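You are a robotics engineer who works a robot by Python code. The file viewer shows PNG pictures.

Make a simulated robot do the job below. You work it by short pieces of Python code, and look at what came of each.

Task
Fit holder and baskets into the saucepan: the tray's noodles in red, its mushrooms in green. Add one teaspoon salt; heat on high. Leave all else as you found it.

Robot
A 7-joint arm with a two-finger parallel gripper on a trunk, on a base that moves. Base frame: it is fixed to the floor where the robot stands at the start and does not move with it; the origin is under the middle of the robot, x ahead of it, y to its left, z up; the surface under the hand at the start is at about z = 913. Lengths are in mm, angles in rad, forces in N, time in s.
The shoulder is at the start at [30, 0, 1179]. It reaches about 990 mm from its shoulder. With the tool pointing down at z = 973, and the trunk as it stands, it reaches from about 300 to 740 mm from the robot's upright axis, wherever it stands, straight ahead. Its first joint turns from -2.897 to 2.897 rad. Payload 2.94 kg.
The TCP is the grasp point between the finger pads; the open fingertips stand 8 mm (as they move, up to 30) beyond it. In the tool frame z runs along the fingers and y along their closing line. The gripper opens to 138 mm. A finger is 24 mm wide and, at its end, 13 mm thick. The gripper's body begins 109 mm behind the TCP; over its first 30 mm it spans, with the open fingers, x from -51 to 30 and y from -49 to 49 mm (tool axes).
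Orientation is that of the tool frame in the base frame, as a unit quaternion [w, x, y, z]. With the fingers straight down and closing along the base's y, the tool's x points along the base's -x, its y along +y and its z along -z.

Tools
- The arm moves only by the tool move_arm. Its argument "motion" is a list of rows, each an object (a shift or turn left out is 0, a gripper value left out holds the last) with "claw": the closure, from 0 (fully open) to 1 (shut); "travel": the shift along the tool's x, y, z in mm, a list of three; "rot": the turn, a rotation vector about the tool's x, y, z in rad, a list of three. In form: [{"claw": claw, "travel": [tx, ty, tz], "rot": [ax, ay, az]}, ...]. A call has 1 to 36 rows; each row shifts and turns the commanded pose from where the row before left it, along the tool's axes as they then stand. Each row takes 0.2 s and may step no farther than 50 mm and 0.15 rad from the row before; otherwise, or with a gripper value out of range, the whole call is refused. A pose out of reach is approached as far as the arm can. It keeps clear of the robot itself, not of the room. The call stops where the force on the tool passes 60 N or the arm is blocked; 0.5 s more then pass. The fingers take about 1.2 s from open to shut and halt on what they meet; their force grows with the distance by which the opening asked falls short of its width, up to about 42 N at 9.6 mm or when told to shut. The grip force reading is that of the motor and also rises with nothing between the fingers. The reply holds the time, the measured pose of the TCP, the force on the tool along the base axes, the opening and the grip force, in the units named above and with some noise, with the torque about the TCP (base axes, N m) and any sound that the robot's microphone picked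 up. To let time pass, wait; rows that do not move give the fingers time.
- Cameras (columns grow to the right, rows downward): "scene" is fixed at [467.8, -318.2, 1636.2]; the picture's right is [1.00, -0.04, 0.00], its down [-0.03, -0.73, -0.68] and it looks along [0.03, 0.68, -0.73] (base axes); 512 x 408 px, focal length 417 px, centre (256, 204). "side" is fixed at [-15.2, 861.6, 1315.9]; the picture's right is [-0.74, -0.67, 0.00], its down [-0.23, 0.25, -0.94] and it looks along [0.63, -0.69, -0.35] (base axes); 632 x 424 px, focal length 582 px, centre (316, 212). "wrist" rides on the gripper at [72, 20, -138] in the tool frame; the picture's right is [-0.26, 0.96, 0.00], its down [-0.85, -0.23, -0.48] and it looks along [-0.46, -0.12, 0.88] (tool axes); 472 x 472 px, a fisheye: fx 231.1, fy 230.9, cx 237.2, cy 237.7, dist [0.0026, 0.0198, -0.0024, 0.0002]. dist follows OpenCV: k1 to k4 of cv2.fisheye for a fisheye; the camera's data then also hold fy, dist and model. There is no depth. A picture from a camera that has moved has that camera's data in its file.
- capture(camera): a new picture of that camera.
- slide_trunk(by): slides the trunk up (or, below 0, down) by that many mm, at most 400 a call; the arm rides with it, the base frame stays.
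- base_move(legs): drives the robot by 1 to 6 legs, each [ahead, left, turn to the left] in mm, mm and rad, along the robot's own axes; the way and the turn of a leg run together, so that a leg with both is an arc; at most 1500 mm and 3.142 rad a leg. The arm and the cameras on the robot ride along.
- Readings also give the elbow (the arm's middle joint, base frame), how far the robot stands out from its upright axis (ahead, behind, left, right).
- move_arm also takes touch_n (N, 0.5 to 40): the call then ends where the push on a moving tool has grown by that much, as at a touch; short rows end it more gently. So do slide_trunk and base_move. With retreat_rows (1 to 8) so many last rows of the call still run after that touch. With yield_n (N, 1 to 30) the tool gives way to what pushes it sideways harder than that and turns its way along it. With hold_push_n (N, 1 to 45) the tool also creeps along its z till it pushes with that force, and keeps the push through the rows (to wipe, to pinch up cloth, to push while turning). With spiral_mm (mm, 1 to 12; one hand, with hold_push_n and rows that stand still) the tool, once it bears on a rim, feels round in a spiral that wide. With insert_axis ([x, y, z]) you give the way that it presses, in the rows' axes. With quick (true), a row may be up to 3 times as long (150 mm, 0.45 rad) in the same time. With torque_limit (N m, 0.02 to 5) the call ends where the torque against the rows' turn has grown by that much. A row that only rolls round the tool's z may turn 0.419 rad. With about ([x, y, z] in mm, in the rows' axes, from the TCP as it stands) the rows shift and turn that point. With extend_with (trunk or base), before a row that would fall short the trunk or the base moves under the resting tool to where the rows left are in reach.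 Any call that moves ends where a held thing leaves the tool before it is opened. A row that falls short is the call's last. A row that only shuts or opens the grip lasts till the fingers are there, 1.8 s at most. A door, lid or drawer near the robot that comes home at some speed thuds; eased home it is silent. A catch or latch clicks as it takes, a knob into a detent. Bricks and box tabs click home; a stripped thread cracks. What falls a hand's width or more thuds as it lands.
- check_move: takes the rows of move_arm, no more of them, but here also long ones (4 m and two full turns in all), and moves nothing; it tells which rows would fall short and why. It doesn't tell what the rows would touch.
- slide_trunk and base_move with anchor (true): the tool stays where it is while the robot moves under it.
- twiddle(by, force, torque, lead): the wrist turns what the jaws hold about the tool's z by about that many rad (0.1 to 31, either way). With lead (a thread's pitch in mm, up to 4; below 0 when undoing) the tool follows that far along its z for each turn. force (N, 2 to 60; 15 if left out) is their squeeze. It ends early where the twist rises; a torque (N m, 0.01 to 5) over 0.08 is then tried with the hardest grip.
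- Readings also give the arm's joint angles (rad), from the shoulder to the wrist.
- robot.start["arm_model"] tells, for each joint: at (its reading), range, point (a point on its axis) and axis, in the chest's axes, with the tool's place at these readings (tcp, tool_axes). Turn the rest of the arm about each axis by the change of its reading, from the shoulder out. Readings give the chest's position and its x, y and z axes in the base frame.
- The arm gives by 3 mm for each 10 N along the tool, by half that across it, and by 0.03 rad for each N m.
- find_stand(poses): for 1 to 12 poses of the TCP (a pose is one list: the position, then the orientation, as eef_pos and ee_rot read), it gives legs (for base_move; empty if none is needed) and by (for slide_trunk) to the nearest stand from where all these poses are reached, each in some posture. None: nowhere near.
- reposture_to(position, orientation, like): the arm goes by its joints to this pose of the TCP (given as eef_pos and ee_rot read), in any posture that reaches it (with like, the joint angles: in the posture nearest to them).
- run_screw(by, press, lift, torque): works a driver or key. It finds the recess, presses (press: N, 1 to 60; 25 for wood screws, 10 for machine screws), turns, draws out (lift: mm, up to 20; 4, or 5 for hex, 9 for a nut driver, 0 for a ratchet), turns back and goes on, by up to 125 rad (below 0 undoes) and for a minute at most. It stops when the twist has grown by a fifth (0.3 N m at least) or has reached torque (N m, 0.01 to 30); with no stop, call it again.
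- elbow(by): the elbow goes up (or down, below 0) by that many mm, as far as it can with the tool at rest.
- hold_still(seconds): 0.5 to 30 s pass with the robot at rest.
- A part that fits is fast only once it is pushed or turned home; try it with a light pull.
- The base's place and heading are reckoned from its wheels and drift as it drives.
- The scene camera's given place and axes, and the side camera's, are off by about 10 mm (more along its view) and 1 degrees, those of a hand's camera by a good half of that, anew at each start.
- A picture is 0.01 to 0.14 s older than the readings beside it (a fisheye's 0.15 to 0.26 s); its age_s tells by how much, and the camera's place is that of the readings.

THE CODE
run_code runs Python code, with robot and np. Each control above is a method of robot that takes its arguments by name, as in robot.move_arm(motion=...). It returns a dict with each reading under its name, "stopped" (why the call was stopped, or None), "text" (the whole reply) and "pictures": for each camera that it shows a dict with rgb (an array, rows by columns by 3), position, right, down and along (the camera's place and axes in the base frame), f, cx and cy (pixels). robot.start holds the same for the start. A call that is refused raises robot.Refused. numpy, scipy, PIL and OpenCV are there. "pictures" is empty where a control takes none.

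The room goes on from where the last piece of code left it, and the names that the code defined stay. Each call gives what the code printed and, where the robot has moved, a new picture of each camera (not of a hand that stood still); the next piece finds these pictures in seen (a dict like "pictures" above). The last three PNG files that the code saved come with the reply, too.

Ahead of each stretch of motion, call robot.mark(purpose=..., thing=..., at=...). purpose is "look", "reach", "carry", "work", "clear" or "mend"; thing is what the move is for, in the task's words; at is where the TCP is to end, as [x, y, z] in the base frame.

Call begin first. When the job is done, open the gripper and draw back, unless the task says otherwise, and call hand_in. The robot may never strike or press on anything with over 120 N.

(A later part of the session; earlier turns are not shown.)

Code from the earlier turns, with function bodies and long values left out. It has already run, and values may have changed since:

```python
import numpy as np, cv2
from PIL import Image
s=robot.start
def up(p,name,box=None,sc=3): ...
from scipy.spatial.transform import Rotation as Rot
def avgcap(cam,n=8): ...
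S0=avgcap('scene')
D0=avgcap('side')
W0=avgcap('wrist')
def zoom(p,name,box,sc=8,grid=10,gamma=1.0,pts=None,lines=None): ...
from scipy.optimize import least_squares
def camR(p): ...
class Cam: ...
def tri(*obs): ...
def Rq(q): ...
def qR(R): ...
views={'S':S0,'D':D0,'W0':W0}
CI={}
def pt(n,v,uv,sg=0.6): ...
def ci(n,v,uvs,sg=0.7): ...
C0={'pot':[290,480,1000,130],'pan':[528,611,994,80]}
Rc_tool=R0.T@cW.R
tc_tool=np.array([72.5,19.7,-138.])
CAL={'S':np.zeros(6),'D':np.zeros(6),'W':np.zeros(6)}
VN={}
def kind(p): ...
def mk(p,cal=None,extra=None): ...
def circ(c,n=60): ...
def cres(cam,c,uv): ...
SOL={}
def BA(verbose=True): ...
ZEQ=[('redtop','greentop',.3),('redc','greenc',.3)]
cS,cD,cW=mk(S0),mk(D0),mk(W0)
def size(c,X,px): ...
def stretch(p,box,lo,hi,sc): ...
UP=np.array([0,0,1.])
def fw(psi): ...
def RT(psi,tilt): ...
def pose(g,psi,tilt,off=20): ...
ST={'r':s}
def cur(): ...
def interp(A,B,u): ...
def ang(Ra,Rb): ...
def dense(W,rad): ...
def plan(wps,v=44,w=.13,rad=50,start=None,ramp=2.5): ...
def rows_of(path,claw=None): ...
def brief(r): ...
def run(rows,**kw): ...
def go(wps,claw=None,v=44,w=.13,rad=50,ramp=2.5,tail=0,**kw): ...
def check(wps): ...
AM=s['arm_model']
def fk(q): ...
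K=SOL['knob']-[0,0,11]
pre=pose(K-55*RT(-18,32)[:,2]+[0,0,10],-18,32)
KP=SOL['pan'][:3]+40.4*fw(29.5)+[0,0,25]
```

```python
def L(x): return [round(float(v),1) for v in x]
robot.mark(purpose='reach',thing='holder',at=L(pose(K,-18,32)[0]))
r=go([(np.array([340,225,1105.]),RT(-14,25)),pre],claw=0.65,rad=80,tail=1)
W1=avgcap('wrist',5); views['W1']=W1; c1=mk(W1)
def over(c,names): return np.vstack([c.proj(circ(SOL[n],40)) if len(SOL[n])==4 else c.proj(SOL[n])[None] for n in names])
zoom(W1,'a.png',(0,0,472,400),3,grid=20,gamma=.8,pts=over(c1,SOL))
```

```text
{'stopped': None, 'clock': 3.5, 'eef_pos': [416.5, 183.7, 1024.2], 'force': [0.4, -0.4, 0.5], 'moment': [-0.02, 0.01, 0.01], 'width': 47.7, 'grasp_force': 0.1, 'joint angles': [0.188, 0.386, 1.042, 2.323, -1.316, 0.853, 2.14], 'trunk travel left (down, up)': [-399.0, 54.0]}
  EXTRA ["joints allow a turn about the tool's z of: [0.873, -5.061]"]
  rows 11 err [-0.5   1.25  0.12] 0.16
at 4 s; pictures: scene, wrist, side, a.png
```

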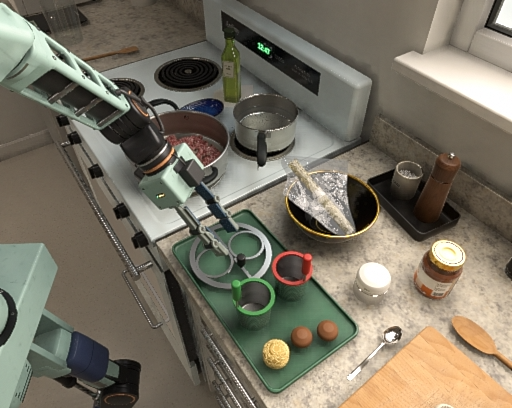

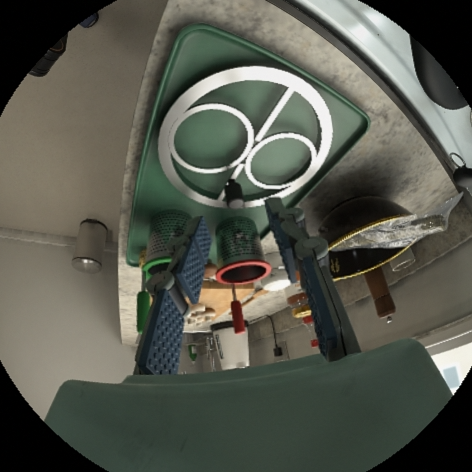

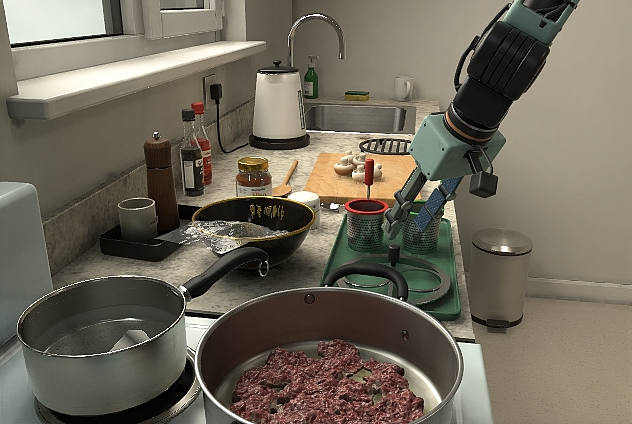

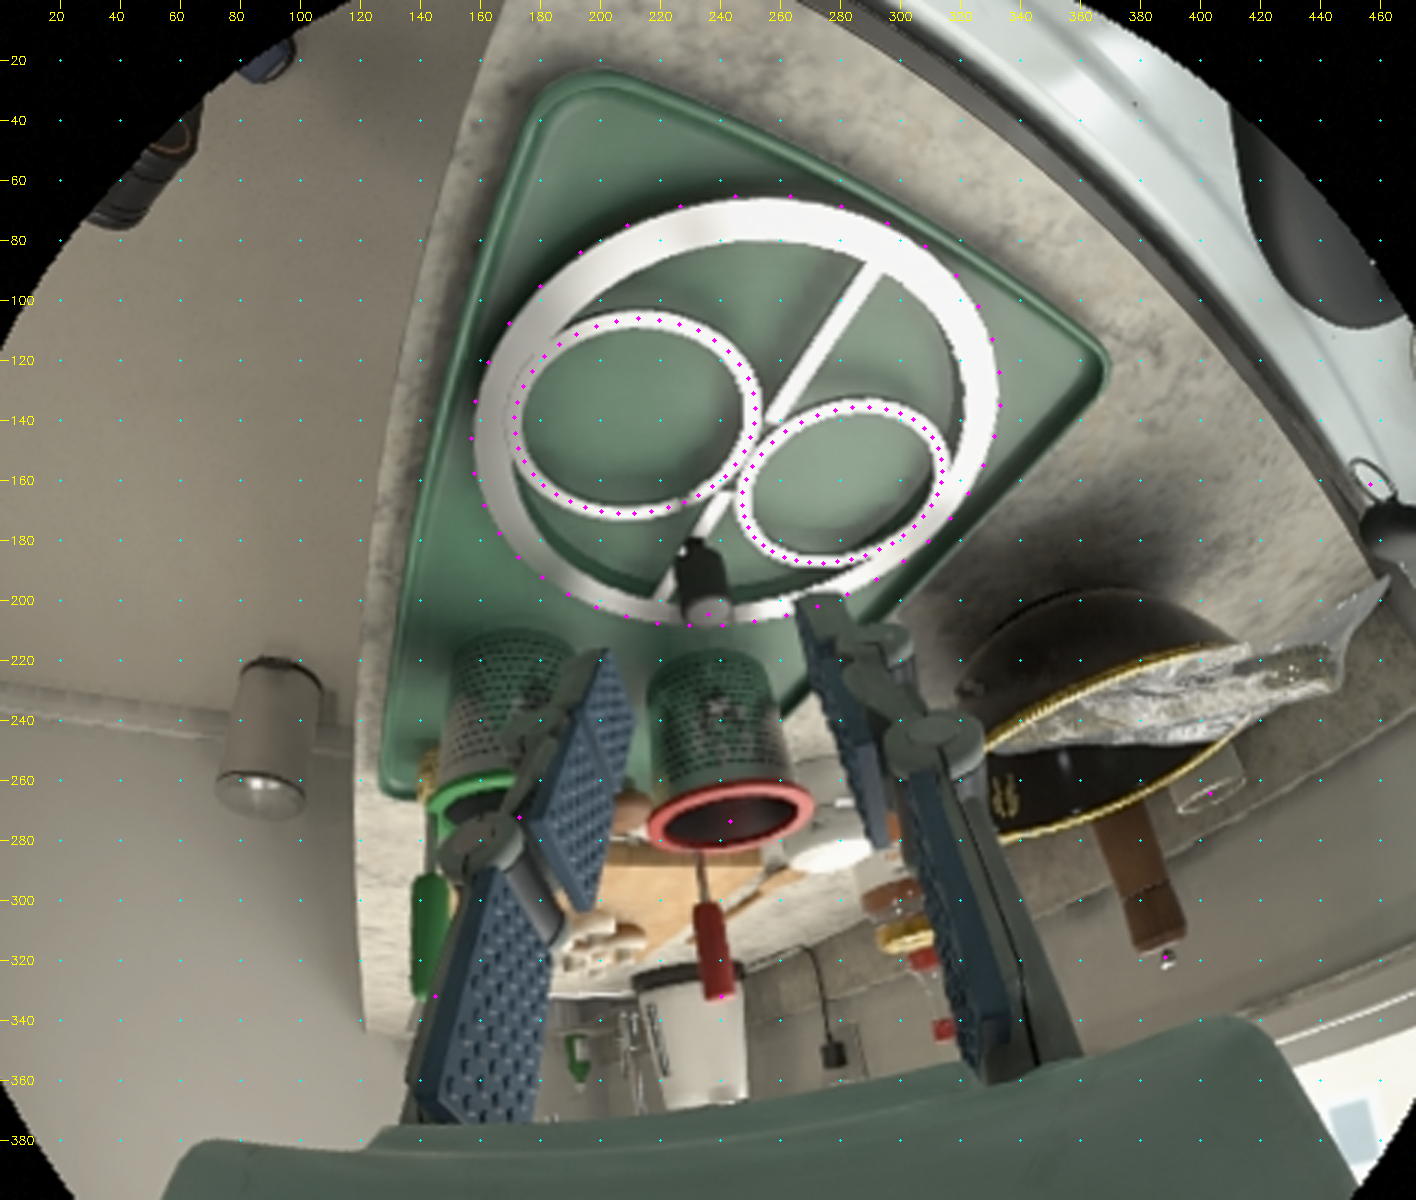

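```python
from scipy.ndimage import map_coordinates, gaussian_filter
def gray(p): 
    a=p['f32'] if 'f32' in p else p['rgb'].astype(np.float32); return a.mean(2)
def edges(img,cam,P3,mode,rng=3,thr=8,sig=.6):
    # P3 closed ordered 3D curve. mode: 'fall' (darker outward),'rise','ridge','any'
    g=gaussian_filter(img,sig); uv=cam.proj(P3); c=uv.mean(0); out=[]
    t=np.roll(uv,-1,0)-np.roll(uv,1,0); n=np.c_[t[:,1],-t[:,0]]; n/=np.linalg.norm(n,axis=1,keepdims=True)
    if ((uv-c)*n).sum()<0: n=-n
    o=np.arange(-rng,rng+.01,.1)
    for u,nn in zip(uv,n):
        smp=lambda d: map_coordinates(g,[u[1]+(o+d)*nn[1]-.5,u[0]+(o+d)*nn[0]-.5],order=3,mode='nearest',prefilter=False)
        if mode=='ridge': sc=smp(0)-.5*(smp(2)+smp(-2))-.5*abs(smp(2)-smp(-2))
        else:
            sc=smp(.5)-smp(-.5); sc={'rise':sc,'fall':-sc,'any':abs(sc)}[mode]
        i=sc.argmax()
        if 0<i<len(o)-1 and sc[i]>thr: out.append(u+o[i]*nn)
    return np.array(out).reshape(-1,2)
def drop(D,n,v): D[n]=[o for o in D.get(n,[]) if o[0]!=v]
g=gray(W1)
e0=edges(g,c1,circ(SOL['hold'],48),'fall',2.5,15)
ee=[e0]; ci('hold','W1',e0,.8)
for h in('h1','h2'):
    C0[h+'i']=SOL[h]-[0,0,0,2.3]
    e=edges(g,c1,circ(C0[h+'i'],30),'rise',2.5,15); ee.append(e)
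    e2=edges(g,c1,circ(SOL[h]+[0,0,0,2.3],40),'fall',2,20); ee.append(e2)
    for E in (e,e2):
        o=least_squares(lambda c:cres(c1,[c[0],c[1],928.5,c[2]],E),SOL[h][[0,1,3]],loss='soft_l1',f_scale=.5); print(h,o.x,o.fun.std())
    e3=edges(g,c1,circ(SOL[h],30),'ridge',2,12,1.5); ci(h,'W1',e3,.8); ee.append(e3)
pt('knob','W1',(236,204.3),.5);pt('redc','W1',(243.5,271.9),.5);pt('redtop','W1',(239.8,331.6));pt('mill','W1',(389.2,320));pt('saltc','W1',(403.3,263.3));pt('hring','W1',(457.7,160.3),1)
BA()
c1=mk(W1); cS,cD=mk(S0),mk(D0)
def handcam(): return Cam(W0,Rc_tool@Rot.from_rotvec(CAL['W'][3:]).as_matrix(),tc_tool+Rc_tool@CAL['W'][:3])
ch=handcam()
for uv in [(203.5,216.3),(265.3,200.5)]:
    d=ch.ray(uv); print(ch.t+d*(12-ch.t[0])/d[0])
zoom(W1,'a.png',(140,55,345,345),5,pts=np.vstack(ee+[ch.proj(np.array([[x,y,29.] for x in(-12,12) for y in (-23.85,23.85)]))]))
```

```text
h1 [400.7  182.64  33.19] 0.14467846049521038
h1 [400.86 182.7   38.26] 0.24324025855819423
h2 [465.84 224.65  33.03] 0.13869256531634247
h2 [466.07 224.75  38.43] 0.24947394096469214
  ci pot S 9 0.22 0.45
  ci pot W0 11 0.04 0.75
  ci pot D 8 -0.29 0.73
  ci pan S 9 -0.05 0.16
  ci pan D 14 -0.05 0.35
  ci pan W0 4 0.21 0.84
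  ci hold S 12 -0.14 0.4
  ci hold W0 11 -0.18 0.39
  ci hold D 8 0.1 0.63
  ci hold W1 42 0.02 0.13
  ci h1 S 8 0.03 0.21
  ci h1 W0 6 0.39 0.33
  ci h1 D 4 -0.32 0.61
  ci h1 W1 23 -0.04 0.13
  ci h2 S 8 -0.01 0.13
  ci h2 W0 7 0.06 0.51
  ci h2 D 4 -0.27 0.34
  ci h2 W1 21 0.03 0.15
  fix S [ 0.48 -0.86]
  fix S [ 0.51 -0.91]
  fix D [-0.16 -0.61]
  fix D [ 0.28 -0.3 ]
  hand [0.26 0.3 ]
  hand [ 0.35 -0.79]
  hand [-0.5   0.26]
  hand [-0.99 -0.44]
S [ 5.43 10.2   7.97] [ 0.56 -0.42 -0.01] sd [3.41 3.29 3.39] [0.21 0.21 0.14]
D [ 3.43 -4.76  7.34] [-0.05 -0.29 -0.44] sd [2.18 1.62 2.47] [0.12 0.16 0.14]
W [0.16 0.25 1.76] [0.21 0.15 0.18] sd [0.62 0.58 0.83] [0.14 0.14 0.13]
redtop [ 569.65   90.11 1061.12] [1.82 1.37 1.  ]
greentop [ 451.16   42.93 1061.13] [1.54 1.61 1.01]
knob [455.95 169.63 960.19] [1.42 1.02 1.24]
mill [ 877.92  305.37 1091.09] [2.93 1.62 1.67]
redc [550.15 119.4  989.12] [1.77 1.24 1.15]
greenc [478.71  62.36 989.18] [1.56 1.47 1.16]
stovec [260.63 253.83 912.19] [1.32 1.69 1.42]
counterc [271.37 249.08 912.92] [1.38 1.76 1.87]
rivet [398.45 418.78 990.08] [1.77 1.28 1.61]
hring [496.29 401.08 990.56] [1.55 1.24 1.26]
saltc [841.45 377.19 987.67] [2.88 1.59 1.77]
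pot [ 304.19  492.31 1000.62  124.45] [1.   0.97 1.15 0.53]
pan [ 525.45  603.9  1001.8    83.83] [1.8  1.46 1.39 0.46]
hold [433.8  203.49 927.51  85.68] [1.15 0.81 1.15 0.44]
h1 [401.82 182.04 927.08  36.09] [1.05 0.85 1.16 0.25]
h2 [467.16 224.35 927.08  35.96] [1.28 0.82 1.16 0.27]
[ 12.   -23.4   27.27]
[12.   25.41 26.97]
at 4 s; pictures: a.png
```

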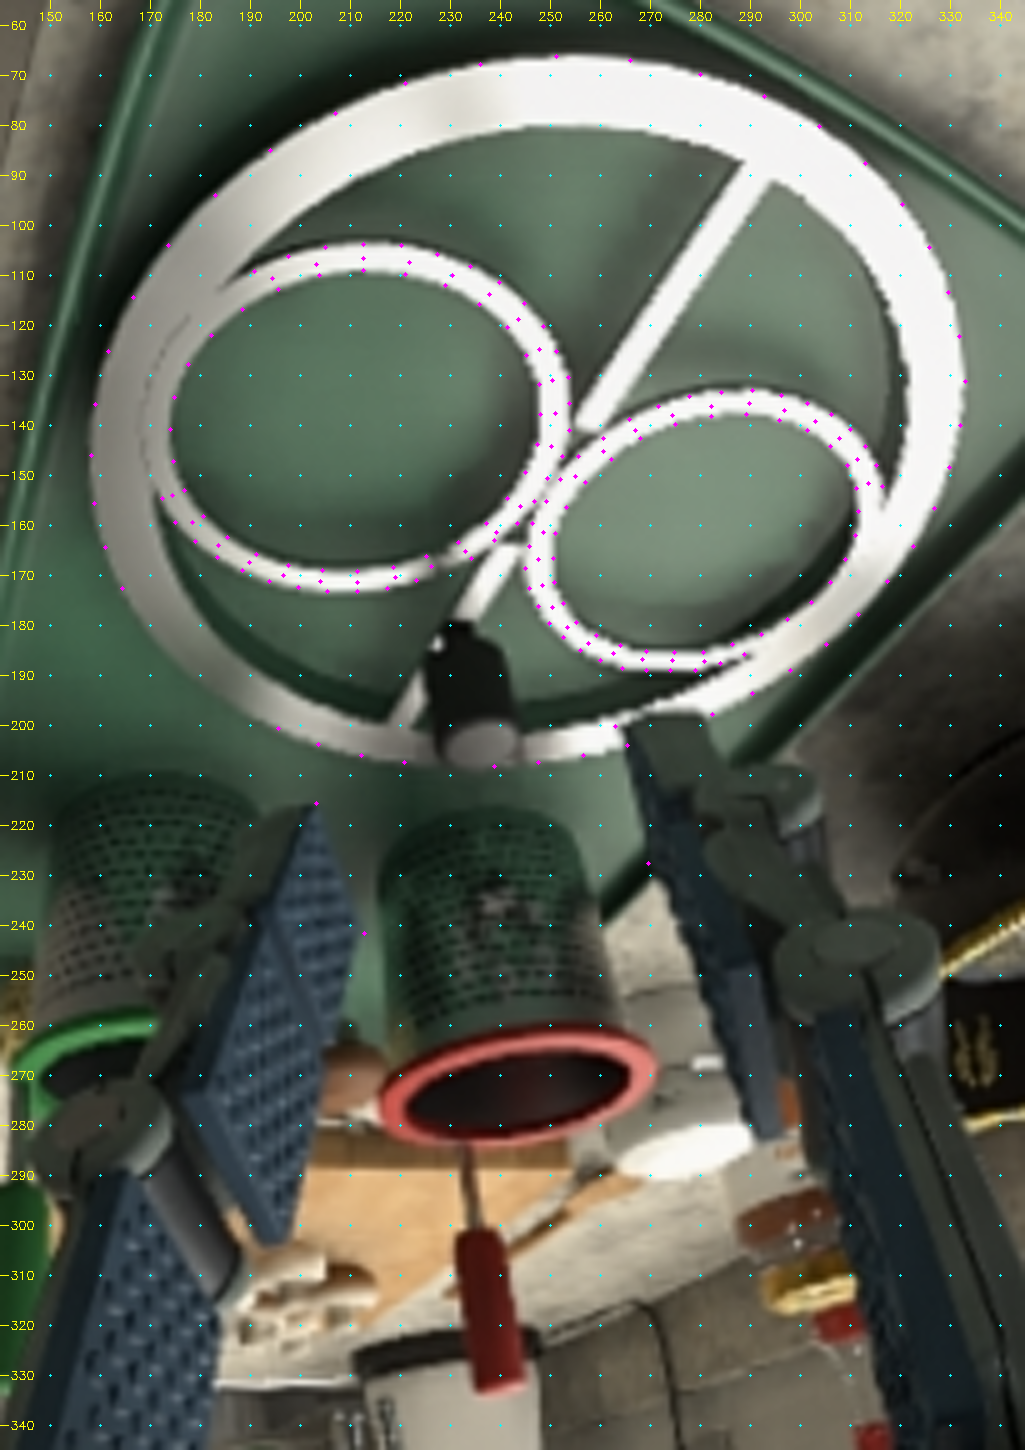

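```python
K=SOL['knob']-[0,0,11]
Gp=pose(K,-18,32,17)
robot.mark(purpose='reach',thing='holder',at=L(Gp[0]))
p=plan([Gp],v=30)
r=run(rows_of(p)+[{'travel':[0,0,0]},{'claw':1.0}])
Hg=cur(); print(Hg[0]-Gp[0])
W2=avgcap('wrist',3); c2=mk(W2)
zoom(W2,'a.png',(60,20,420,380),3,grid=20,gamma=.8,pts=over(c2,SOL))
```

```text
{'stopped': None, 'clock': 5.9, 'eef_pos': [446.6, 172.0, 963.9], 'force': [0.0, -0.2, 0.0], 'moment': [-0.02, -0.02, -0.01], 'width': 17.6, 'grasp_force': 42.3, 'joint angles': [0.098, 0.579, 0.866, 2.293, -1.581, 0.859, 2.295], 'trunk travel left (down, up)': [-399.0, 54.0]}
  EXTRA ['mean force: [-0.01, -0.03, -0.04]', "joints allow a turn about the tool's z of: [0.698, -5.236]"]
[-0.78 -0.42  0.3 ]
at 6 s; pictures: scene, wrist, side, a.png
```

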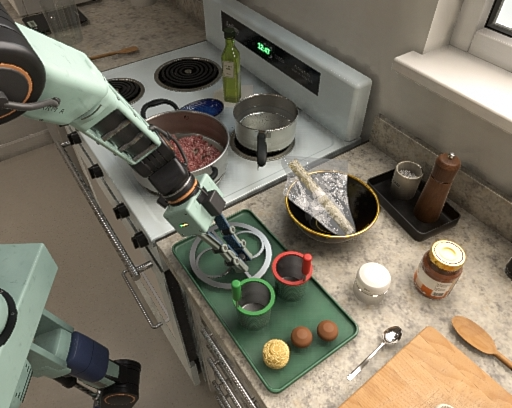

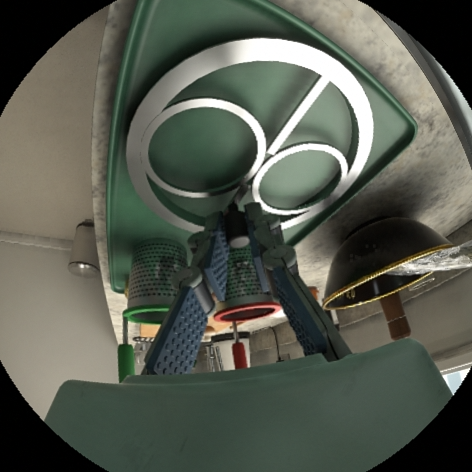

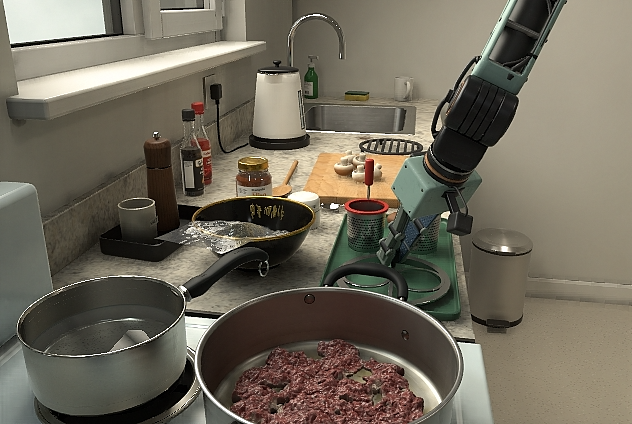

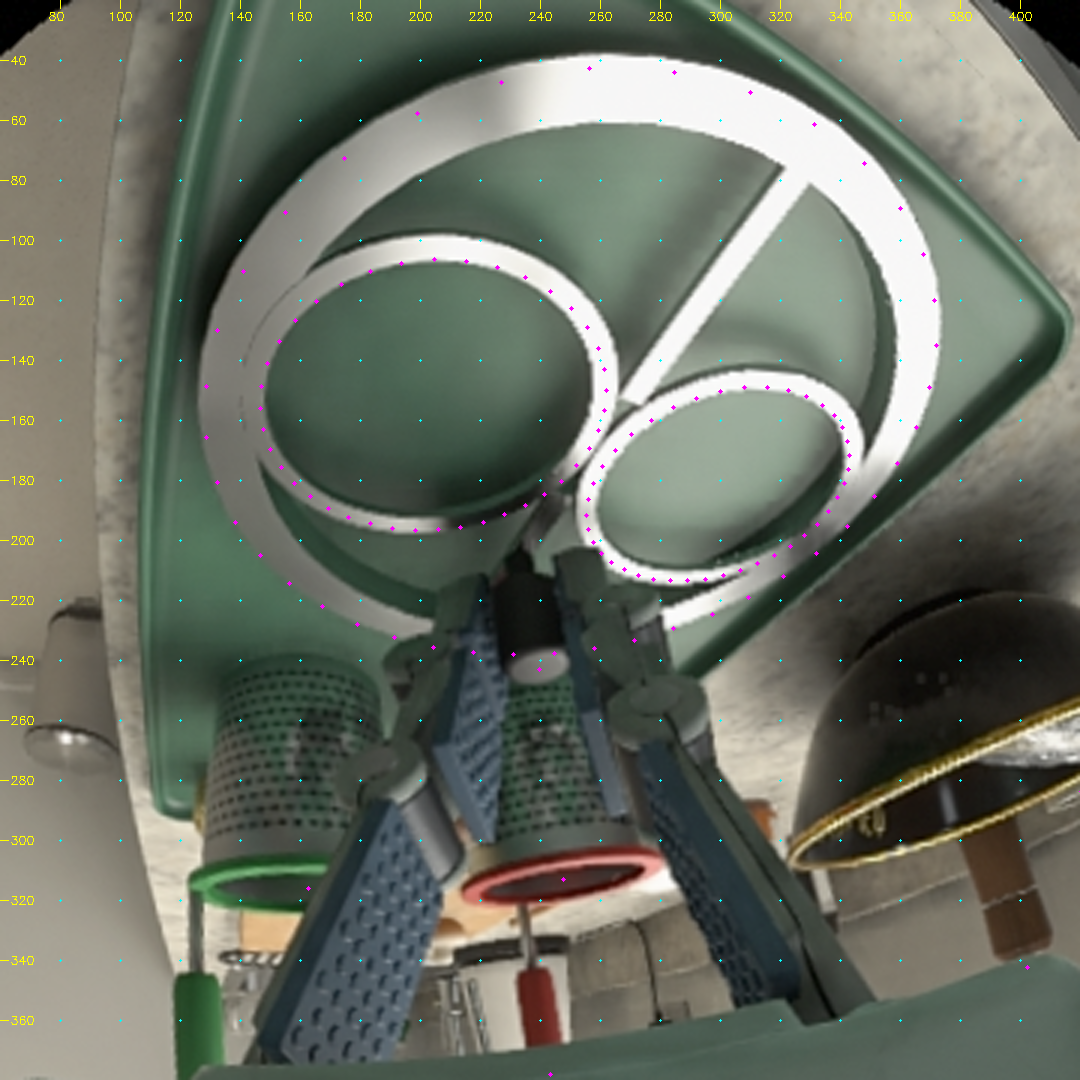

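```python
S2=avgcap('scene',2);D2=avgcap('side',2)
for nm,c,A,B in(('S',cS,S0,S2),('D',cD,D0,D2)):
    bx=(192,268,228,292) if nm=='S' else (412,280,452,306)
    a=gray(A)[bx[1]:bx[3],bx[0]:bx[2]].astype(np.float32);b=gray(B)[bx[1]:bx[3],bx[0]:bx[2]].astype(np.float32)
    print(nm,cv2.findTransformECC(a,b,np.eye(2,3,dtype=np.float32),cv2.MOTION_TRANSLATION))
def fitc(cam,E,c,free=(0,1,3)):
    c=np.array(c,float); free=list(free)
    def f(x): d=c.copy(); d[free]=x; return cres(cam,d,E)
    o=least_squares(f,c[free],loss='cauchy',f_scale=.4); c[free]=o.x; return c,o.fun
def track(img,cam,c,mode,rng=5,thr=12,sig=.6,n=60,free=(0,1,3),tol=.7):
    for rg in (rng,2.,1.5):
        E=edges(img,cam,circ(c,n),mode,rg,thr,sig); c,res=fitc(cam,E,c,free)
    return c,E[abs(res)<tol],res[abs(res)<tol].std()
g=gray(W2); views['W2']=W2
c,E,sd=track(g,c2,SOL['hold']+[0,0,2,0],'fall');print(c,len(E),sd);ci('hold','W2',E,.8)
for h in('h1','h2'):
    a,Ea,sd=track(g,c2,SOL[h]+[0,0,2,-2.6],'rise',3);print(a,len(Ea),sd)
    b,Eb,sd=track(g,c2,SOL[h]+[0,0,2,2.6],'fall',3);print(b,len(Eb),sd)
    ci(h,'W2',c2.proj(circ((a+b)/2,20)),.8)
pt('knob','W2',(240,241.7),.5);pt('redc','W2',(247.3,311.7),.7)
BA(); cS,cD=mk(S0),mk(D0)
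print(Hg[1].T@(Cam(W2).t-Hg[0]), np.degrees(ang(Hg[1]@Rc_tool,Cam(W2).R)))
```

```text
S (0.8840693293996499, array([[ 1.  ,  0.  ,  0.19],
       [ 0.  ,  1.  , -0.08]], dtype=float32))
D (0.9094128347056647, array([[ 1.  ,  0.  , -0.35],
       [ 0.  ,  1.  ,  0.59]], dtype=float32))
[430.41 204.63 929.51  84.81] 41 0.17559221191139346
[398.44 183.38 929.08  33.28] 52 0.11750385103229499
[398.55 183.42 929.08  38.29] 39 0.18397571731887907
[463.44 225.63 929.08  33.17] 58 0.19236412706679173
[463.72 225.66 929.08  38.46] 43 0.21783014875575324
  ci pot S 9 0.19 0.46
  ci pot W0 11 0.04 0.74
  ci pot D 8 -0.25 0.71
  ci pan S 9 -0.08 0.16
  ci pan D 14 -0.04 0.34
  ci pan W0 4 0.24 0.85
  ci hold S 12 -0.17 0.41
  ci hold W0 11 -0.22 0.39
  ci hold D 8 0.15 0.64
  ci hold W1 42 0.09 0.13
  ci hold W2 41 -0.05 0.18
  ci h1 S 8 0.05 0.22
  ci h1 W0 6 0.4 0.36
  ci h1 D 4 -0.27 0.65
  ci h1 W1 23 0.03 0.15
  ci h1 W2 20 -0.05 0.08
  ci h2 S 8 0.03 0.15
  ci h2 W0 7 0.09 0.52
  ci h2 D 4 -0.34 0.32
  ci h2 W1 21 0.12 0.16
  ci h2 W2 20 -0.08 0.09
  fix S [ 0.62 -0.85]
  fix S [ 0.61 -0.88]
  fix D [-0.21 -0.58]
  fix D [ 0.36 -0.21]
  hand [0.14 0.38]
  hand [ 0.21 -0.76]
  hand [-0.32  0.32]
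  hand [-0.83 -0.45]
S [ 4.19  9.74 12.12] [ 0.57 -0.47  0.07] sd [3.29 3.23 3.15] [0.21 0.21 0.14]
D [ 4.01 -4.95 10.08] [-0.08 -0.24 -0.48] sd [2.13 1.58 2.3 ] [0.11 0.15 0.13]
W [0.36 0.35 2.06] [0.26 0.09 0.16] sd [0.57 0.51 0.81] [0.11 0.11 0.12]
redtop [ 567.33   91.31 1061.22] [1.68 1.25 0.9 ]
greentop [ 449.43   44.44 1061.25] [1.45 1.51 0.92]
knob [454.18 170.69 960.85] [1.31 0.87 1.03]
mill [ 874.17  305.28 1090.59] [2.7  1.47 1.47]
redc [547.82 120.42 989.28] [1.63 1.09 0.97]
greenc [476.84  63.69 989.39] [1.45 1.38 0.99]
stovec [259.9  254.13 912.98] [1.28 1.63 1.36]
counterc [270.44 249.64 914.15] [1.34 1.72 1.79]
rivet [396.95 418.54 990.79] [1.72 1.25 1.54]
hring [494.53 400.66 991.  ] [1.49 1.15 1.17]
saltc [837.78 376.74 987.75] [2.66 1.43 1.58]
pot [ 303.16  491.73 1001.33  123.82] [0.95 0.92 1.05 0.5 ]
pan [ 523.42  602.55 1002.26   83.34] [1.7  1.34 1.25 0.43]
hold [431.96 204.08 928.65  85.16] [1.02 0.7  0.98 0.4 ]
h1 [400.02 182.72 928.24  35.95] [0.93 0.74 0.99 0.21]
h2 [465.27 225.03 928.25  35.88] [1.16 0.69 0.99 0.22]
[  74.72   19.88 -138.16] 0.22138861319831377
at 6 s; pictures: none, as the robot has not moved
```

```python
for i in range(3):
    r=robot.check_move(motion=[{'travel':[0,0,-1]}]); print({k:v for k,v in r.items() if k!='pictures'}, r['pictures'].get('wrist',{}).get('position'))
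for i in range(4):
    p=robot.capture(camera='wrist')['pictures']['wrist']; print(p['position'],p['along']*1000)
print(ST['r']['pictures']['wrist']['position'],ST['r']['ee_rot'])
print(W0['position'],s['pictures']['wrist']['position'])
```

```text
{'stopped': None, 'text': 'every row is in reach', 'every row is in reach': ''} None
{'stopped': None, 'text': 'every row is in reach', 'every row is in reach': ''} None
{'stopped': None, 'text': 'every row is in reach', 'every row is in reach': ''} None
[ 323.2  233.4 1041.8] [ 775.5 -382.7 -502.2]
[ 323.2  233.4 1041.8] [ 775.5 -382.7 -502.2]
[ 323.2  233.4 1041.8] [ 775.5 -382.7 -502.2]
[ 323.2  233.4 1041.8] [ 775.5 -382.7 -502.2]
Traceback (most recent call last):
  File "code14", line 6, in <module>
    print(ST['r']['pictures']['wrist']['position'],ST['r']['ee_rot'])
          ~~~~~~~~~~~~~~~~~~~^^^^^^^^^
KeyError: 'wrist'
at 6 s; pictures: scene, wrist, side
```

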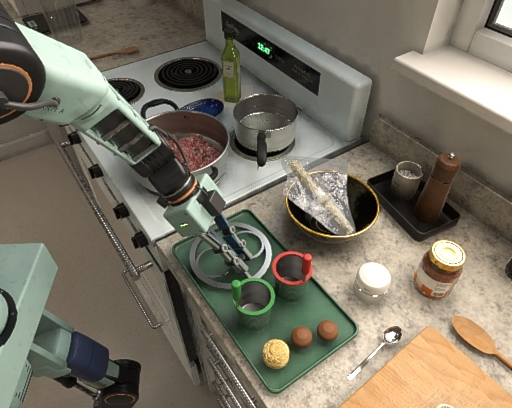

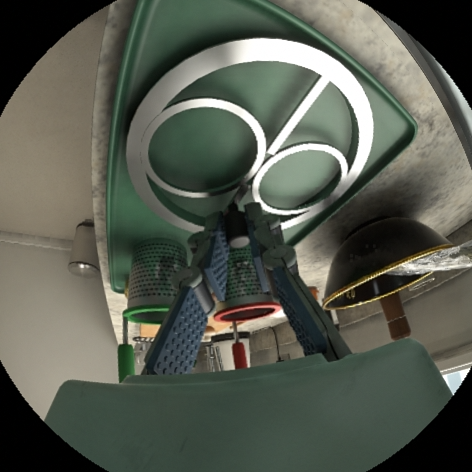

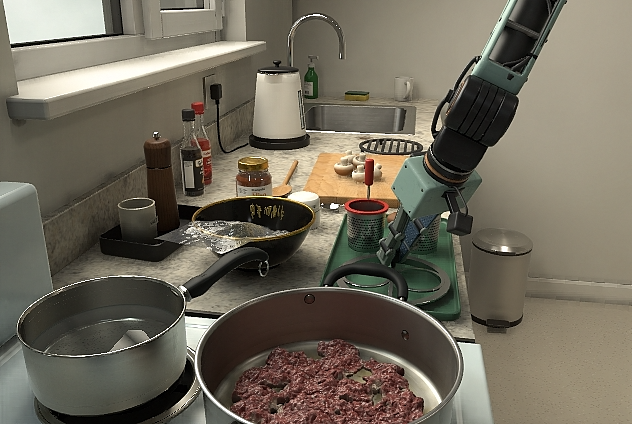

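```python
LOG=[(np.array([168.4,397.6,1138.8]),W0),(np.array([416.5,183.7,1024.2]),W1),(Hg[0],W2)]
def toolof(p):
    c=Cam(p); R=c.R@Rc_tool.T; return c.t-R@tc_tool,R
def upd_tc():
    global tc_tool
    A=np.array([(Cam(p).R@Rc_tool.T).T@(Cam(p).t-e) for e,p in LOG]); tc_tool=A.mean(0); return A
print(upd_tc())
def Rz(d): return Rot.from_rotvec([0,0,np.radians(d)]).as_matrix()
def wcap(n=4):
    p=avgcap('wrist',n); LOG.append((np.array(ST['r']['eef_pos']),p)); ST['w']=(ST['r']['clock'],p); return p
def cur():
    r=ST['r']
    if ST.get('w') and ST['w'][0]==r['clock']: return toolof(ST['w'][1])
    return np.array(r['eef_pos'],float),Rq(r['ee_rot'])
ST['w']=(ST['r']['clock'],W2)
Hg=cur(); hc_t=Hg[1].T@(SOL['hold'][:3]-Hg[0])
def held(X,pt_t,R): return np.array(X,float)-R@pt_t,R
pc=SOL['pan'][:3]
wp=[held([434,212,1072],hc_t,Rz(4)@Hg[1]),held(pc+[-3,-12,72],hc_t,Rz(84)@Hg[1]),held(pc+[0,0,33],hc_t,Rz(86)@Hg[1])]
robot.mark(purpose='carry',thing='holder',at=L(wp[-1][0]-[0,0,30]))
r=go(wp,rad=[45,30],tail=2)
W3=wcap(); c3=mk(W3); T=cur()
hw=T[0]+T[1]@hc_t; print(hw)
zoom(W3,'a.png',(60,0,440,380),3.5,grid=20,gamma=.8,pts=np.vstack([over(c3,['pan','pot','saltc','mill']),c3.proj(circ(np.r_[hw,85.2],30))]))
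```

```text
[[  73.4    19.8  -137.8 ]
 [  73.49   19.88 -138.32]
 [  74.33   20.33 -138.3 ]]
{'stopped': None, 'clock': 9.9, 'eef_pos': [557.7, 615.1, 1067.7], 'force': [0.7, 0.0, -1.4], 'moment': [0.05, -0.03, 0.03], 'width': 17.6, 'grasp_force': 41.8, 'joint angles': [-0.431, 1.272, 1.279, 0.75, -1.127, 1.042, -0.045], 'trunk travel left (down, up)': [-399.0, 54.0]}
  EXTRA ['mean force: [-0.01, -0.11, -1.58]', "joints allow a turn about the tool's z of: [3.142, -2.967]"]
  rows 17 err [ 1.78  0.61 -2.63] 0.25
[ 525.96  603.13 1033.4 ]
at 10 s; pictures: scene, wrist, side, a.png
```

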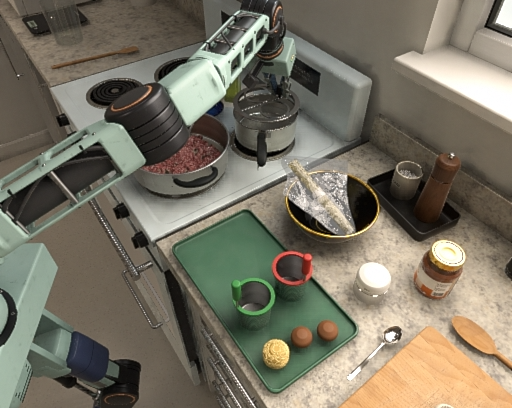

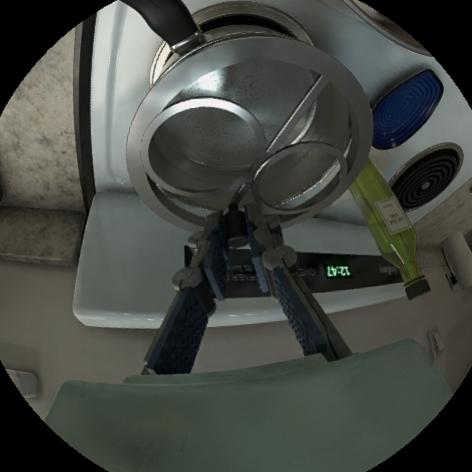

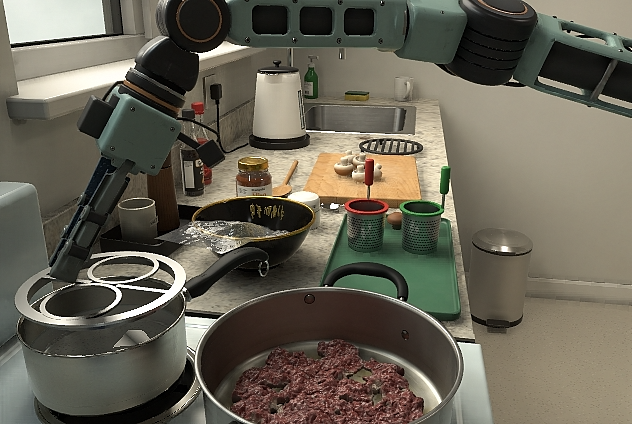

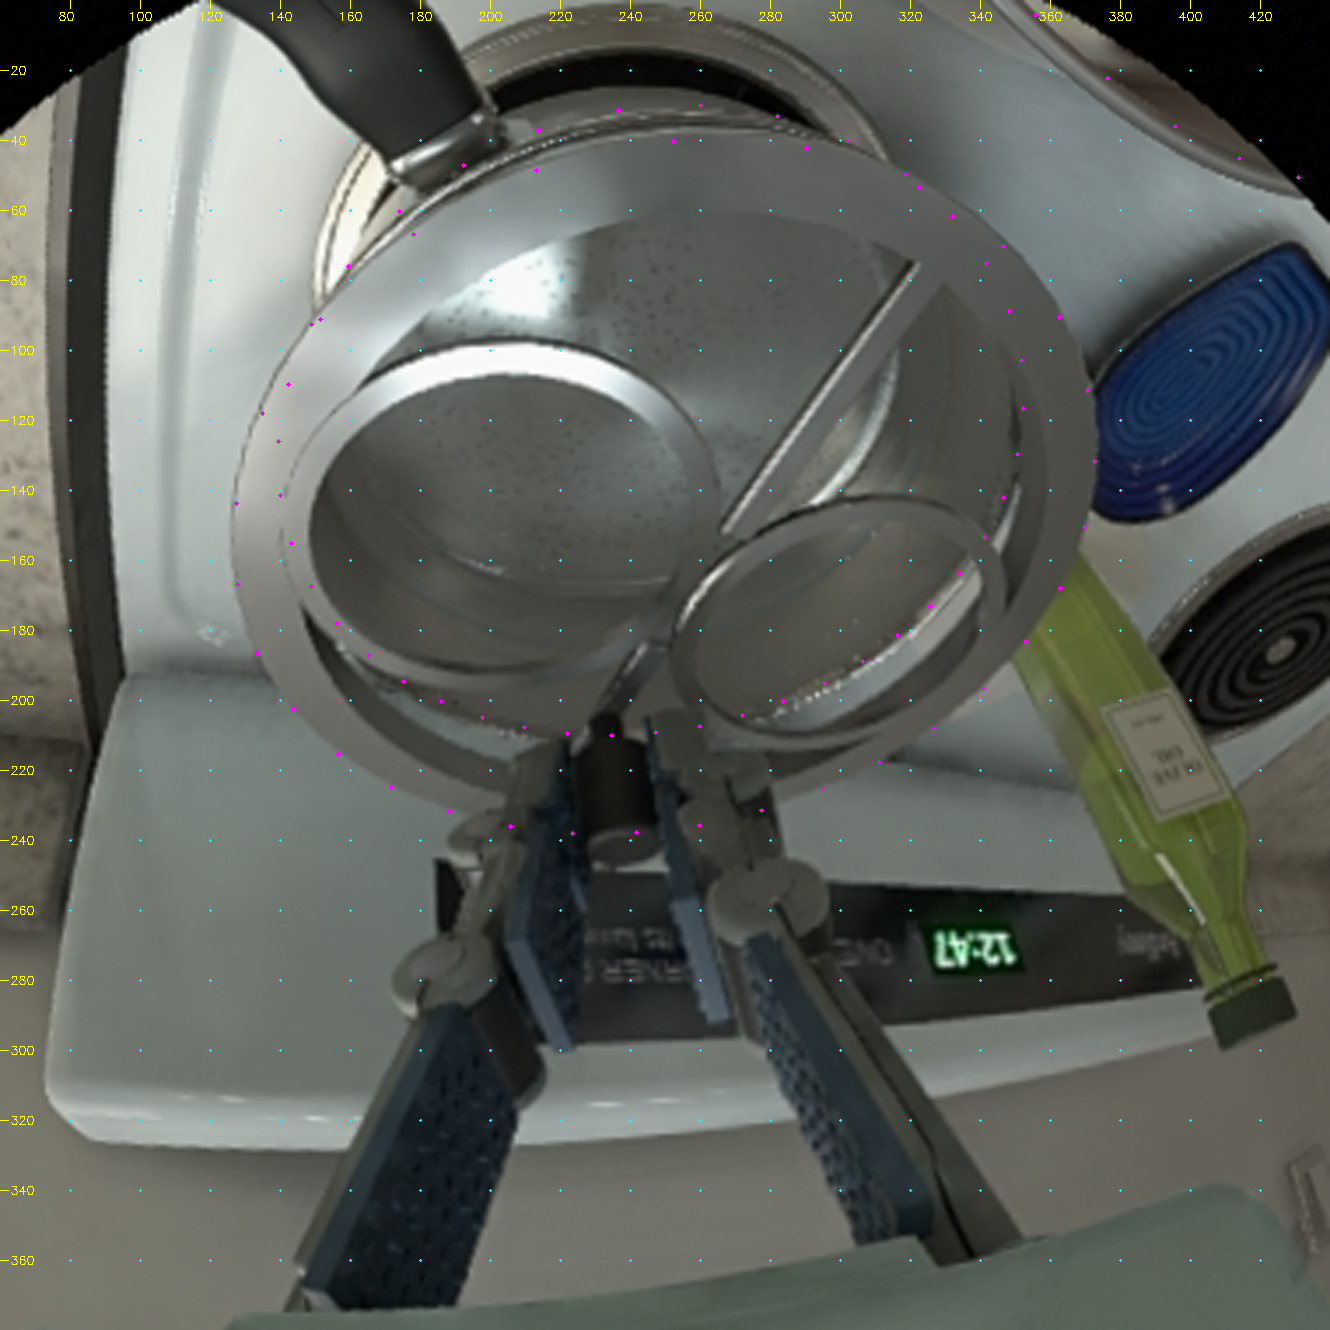

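```python
S3=avgcap('scene',2);D3=avgcap('side',2)
views['W3']=W3
ci('pan','W3',[(165,72),(185,55),(215,38.8),(240,32.6),(260,32),(280,34.8),(349.5,141),(336,163.5),(322,178.5),(295,197),(275,205),(205,209.5),(186,202.3),(158.5,182)],.9)
BA(False); cS,cD,c3=mk(S0),mk(D0),mk(W3,extra=VN['W3']); print(SOL['pan'],VN['W3'],cres(c3,SOL['pan'],CI['pan'][-1][1]))
H=np.r_[hw,85.2]
zoom(D3,'a.png',(5,235,205,365),7,gamma=.8,pts=np.vstack([cD.proj(circ(H,40)),cD.proj(circ(SOL['pan'],40))]))
zoom(S3,'b.png',(222,70,312,145),12,gamma=.8,pts=np.vstack([cS.proj(circ(H,40)),cS.proj(circ(SOL['pan'],40))]))
print(track(gray(W3),c3,H,'any',4,5)[::2])
print(track(gray(D3),cD,H,'any',2,8,free=(0,1,2))[::2])
```

```text
[ 523.68  603.79 1003.95   83.57] [-0.13 -0.27 -0.04  0.   -0.   -0.  ] [ 0.1   0.58 -0.19 -0.44 -0.04  0.37 -1.05  0.08  0.27  0.07  0.17 -1.05 -0.33  0.15]
(array([ 525.14,  602.35, 1033.4 ,   85.68]), np.float64(0.2988006998562283))
(array([ 531.9 ,  596.46, 1030.8 ,   85.2 ]), np.float64(0.2657472766808992))
at 10 s; pictures: a.png, b.png
```

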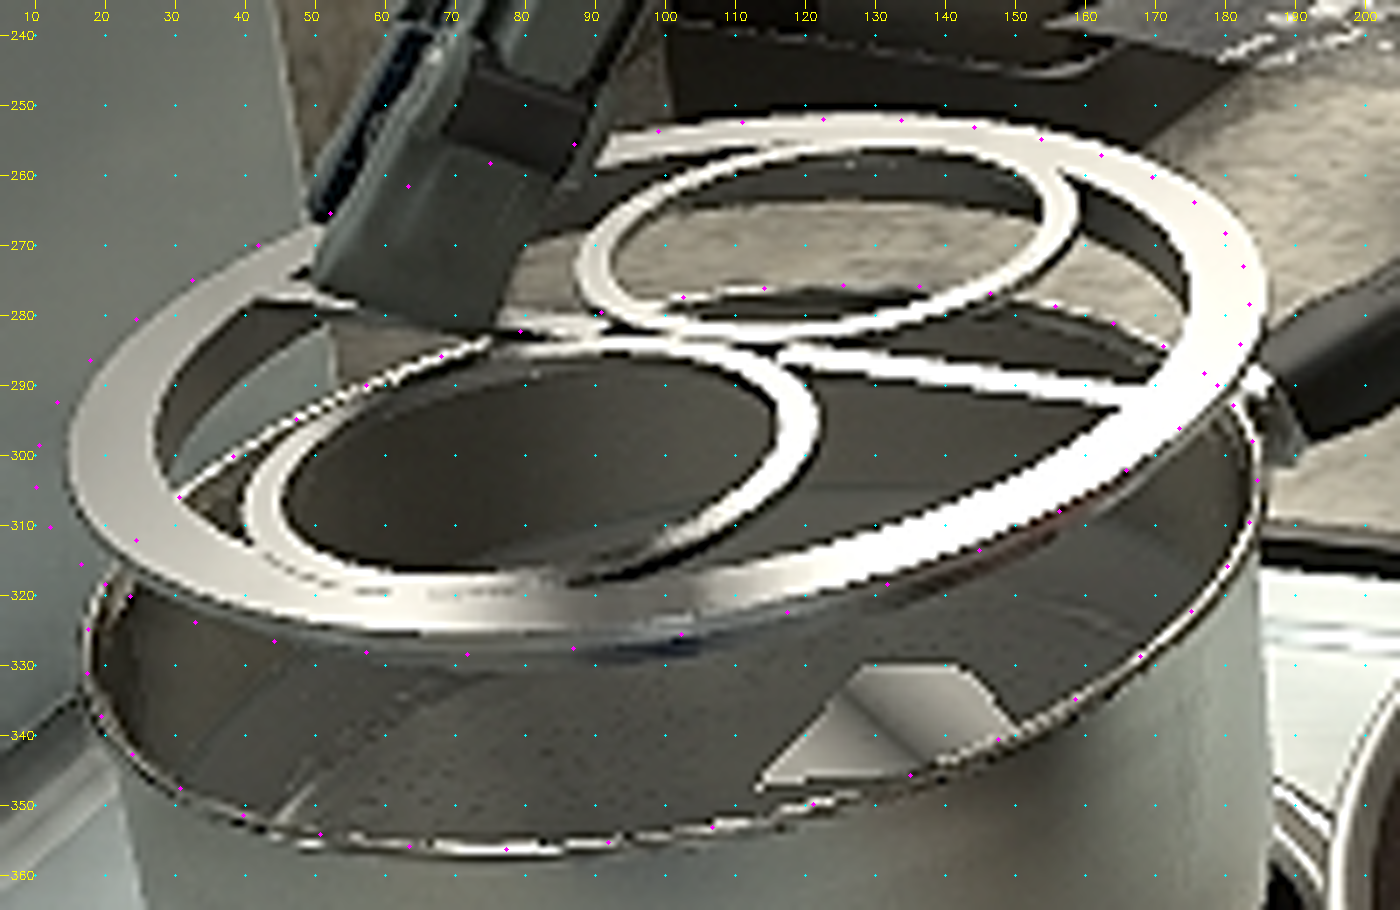

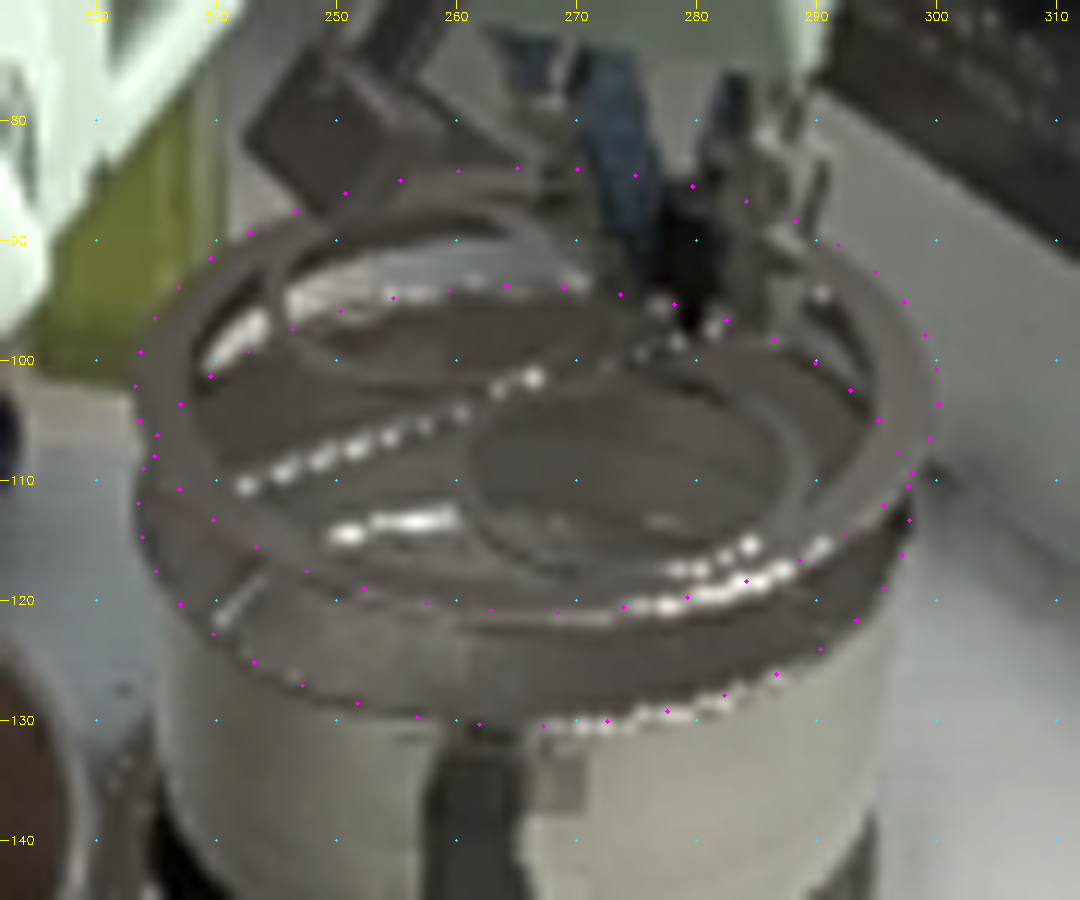

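```python
_,E,_=track(gray(W3),c3,H,'any',4,5); ci('hov','W3',E,.8)
ci('hov','D',[(14.6,298),(19,286),(30,276.5),(45,268.8),(100,253),(129,250.9),(155,253.7),(175,261.3),(185.8,276),(181,290),(160,305),(130,317),(100,323.3),(65,325.5),(35,320.5),(20,311)])
ci('hov','S',[(233.2,102),(300.2,104),(264,84.2),(270,121.5),(283,119.2),(290.5,115.6),(294,92.5)],.8)
C0['hov']=H
BA(); cS,cD,c3=mk(S0),mk(D0),mk(W3,extra=VN['W3'])
print(SOL['pan']-SOL['hov'])
```

```text
ci pot S 9 0.23 0.39
  ci pot W0 11 0.09 0.76
  ci pot D 8 -0.38 0.75
  ci pan S 9 -0.06 0.16
  ci pan D 14 0.04 0.38
  ci pan W0 4 0.04 0.87
  ci pan W3 14 -0.1 0.46
  ci hold S 12 -0.15 0.39
  ci hold W0 11 -0.17 0.4
  ci hold D 8 0.1 0.62
  ci hold W1 42 0.09 0.13
  ci hold W2 41 -0.05 0.18
  ci h1 S 8 0.06 0.22
  ci h1 W0 6 0.43 0.4
  ci h1 D 4 -0.3 0.67
  ci h1 W1 23 0.03 0.15
  ci h1 W2 20 -0.06 0.08
  ci h2 S 8 0.04 0.13
  ci h2 W0 7 0.11 0.51
  ci h2 D 4 -0.3 0.33
  ci h2 W1 21 0.11 0.16
  ci h2 W2 20 -0.09 0.08
  ci hov W3 34 -0.03 0.26
  ci hov D 16 0.06 0.53
  ci hov S 7 -0.27 0.3
  fix S [ 0.88 -0.67]
  fix S [ 0.87 -0.73]
  fix D [-0.3 -0.1]
  fix D [0.16 0.21]
  hand [0.28 0.61]
  hand [ 0.42 -0.35]
  hand [-1.22  0.85]
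  hand [-1.74  0.29]
S [ 3.17 10.75 10.78] [ 0.69 -0.37 -0.08] sd [3.15 2.97 2.74] [0.18 0.18 0.12]
D [ 3.13 -4.98  7.83] [-0.01 -0.24 -0.4 ] sd [1.76 1.37 1.46] [0.1  0.14 0.09]
W [0.6  1.02 1.72] [0.24 0.11 0.16] sd [0.58 0.48 0.69] [0.1  0.11 0.1 ]
redtop [ 567.88   91.31 1062.28] [1.6  1.21 0.89]
greentop [ 449.88   43.95 1062.31] [1.44 1.52 0.91]
knob [454.79 170.78 961.58] [1.24 0.87 1.02]
mill [ 874.99  305.93 1092.45] [2.26 1.27 1.29]
redc [548.48 120.51 990.16] [1.53 1.05 0.96]
greenc [477.43  63.6  990.26] [1.42 1.36 0.99]
stovec [260.4  254.23 913.09] [1.24 1.6  1.34]
counterc [270.95 249.76 914.35] [1.3  1.7  1.75]
rivet [397.9  418.88 991.21] [1.57 1.18 1.47]
hring [495.32 401.28 991.83] [1.34 0.94 1.14]
saltc [838.77 377.5  989.4 ] [2.2  1.25 1.45]
pot [ 303.83  492.41 1001.84  124.08] [0.74 0.61 0.96 0.4 ]
pan [ 523.78  603.88 1003.58   83.69] [0.83 0.77 0.94 0.33]
hold [432.53 204.22 929.31  85.34] [0.91 0.67 0.95 0.35]
h1 [400.54 182.81 928.88  36.02] [0.85 0.73 0.95 0.19]
h2 [465.93 225.23 928.89  35.97] [1.03 0.64 0.95 0.2 ]
hov [ 524.69  600.58 1034.83   84.4 ] [0.74 0.76 0.85 0.34]
[ -0.91   3.3  -31.25  -0.72]
at 10 s; pictures: none, as the robot has not moved
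```

```python
T=cur()
robot.mark(purpose='carry',thing='holder',at=L(T[0]+[-1,2.5,-29]))
r=go([(T[0]+[-1,2.5,-10],T[1]),(T[0]+[-1,2.5,-33],T[1])],v=4,rad=4,ramp=3,touch_n=2.5)
W4=wcap(); T2=cur(); print(T2[0]-T[0]); c4=mk(W4)
D4=avgcap('side',2)
zoom(D4,'a.png',(5,235,205,375),7,gamma=.8,pts=cD.proj(circ(SOL['pan']+[0,0,3,1.5],40)))
```

```text
{'stopped': "stopped in row 12: the force on the tool changed by as much as was asked; the commanded pose now lies on the row's line, as far along as the tool got", 'clock': 12.7, 'eef_pos': [556.2, 616.4, 1039.5], 'force': [0.1, 0.2, -0.3], 'moment': [-0.01, -0.12, 0.02], 'width': 17.6, 'grasp_force': 41.6, 'joint angles': [-0.428, 1.299, 1.248, 0.78, -1.133, 0.99, -0.028], 'trunk travel left (down, up)': [-399.0, 54.0]}
  EXTRA ["joints allow a turn about the tool's z of: [3.142, -2.967]", "stopped in row 12: the force on the tool changed by as much as was asked; the commanded pose now lies on the row's line, as far along as the tool got"]
  rows 12 err [-1.44 -1.08  4.16] 0.32
[ -0.74   2.62 -28.37]
at 13 s; pictures: scene, wrist, side, a.png
```

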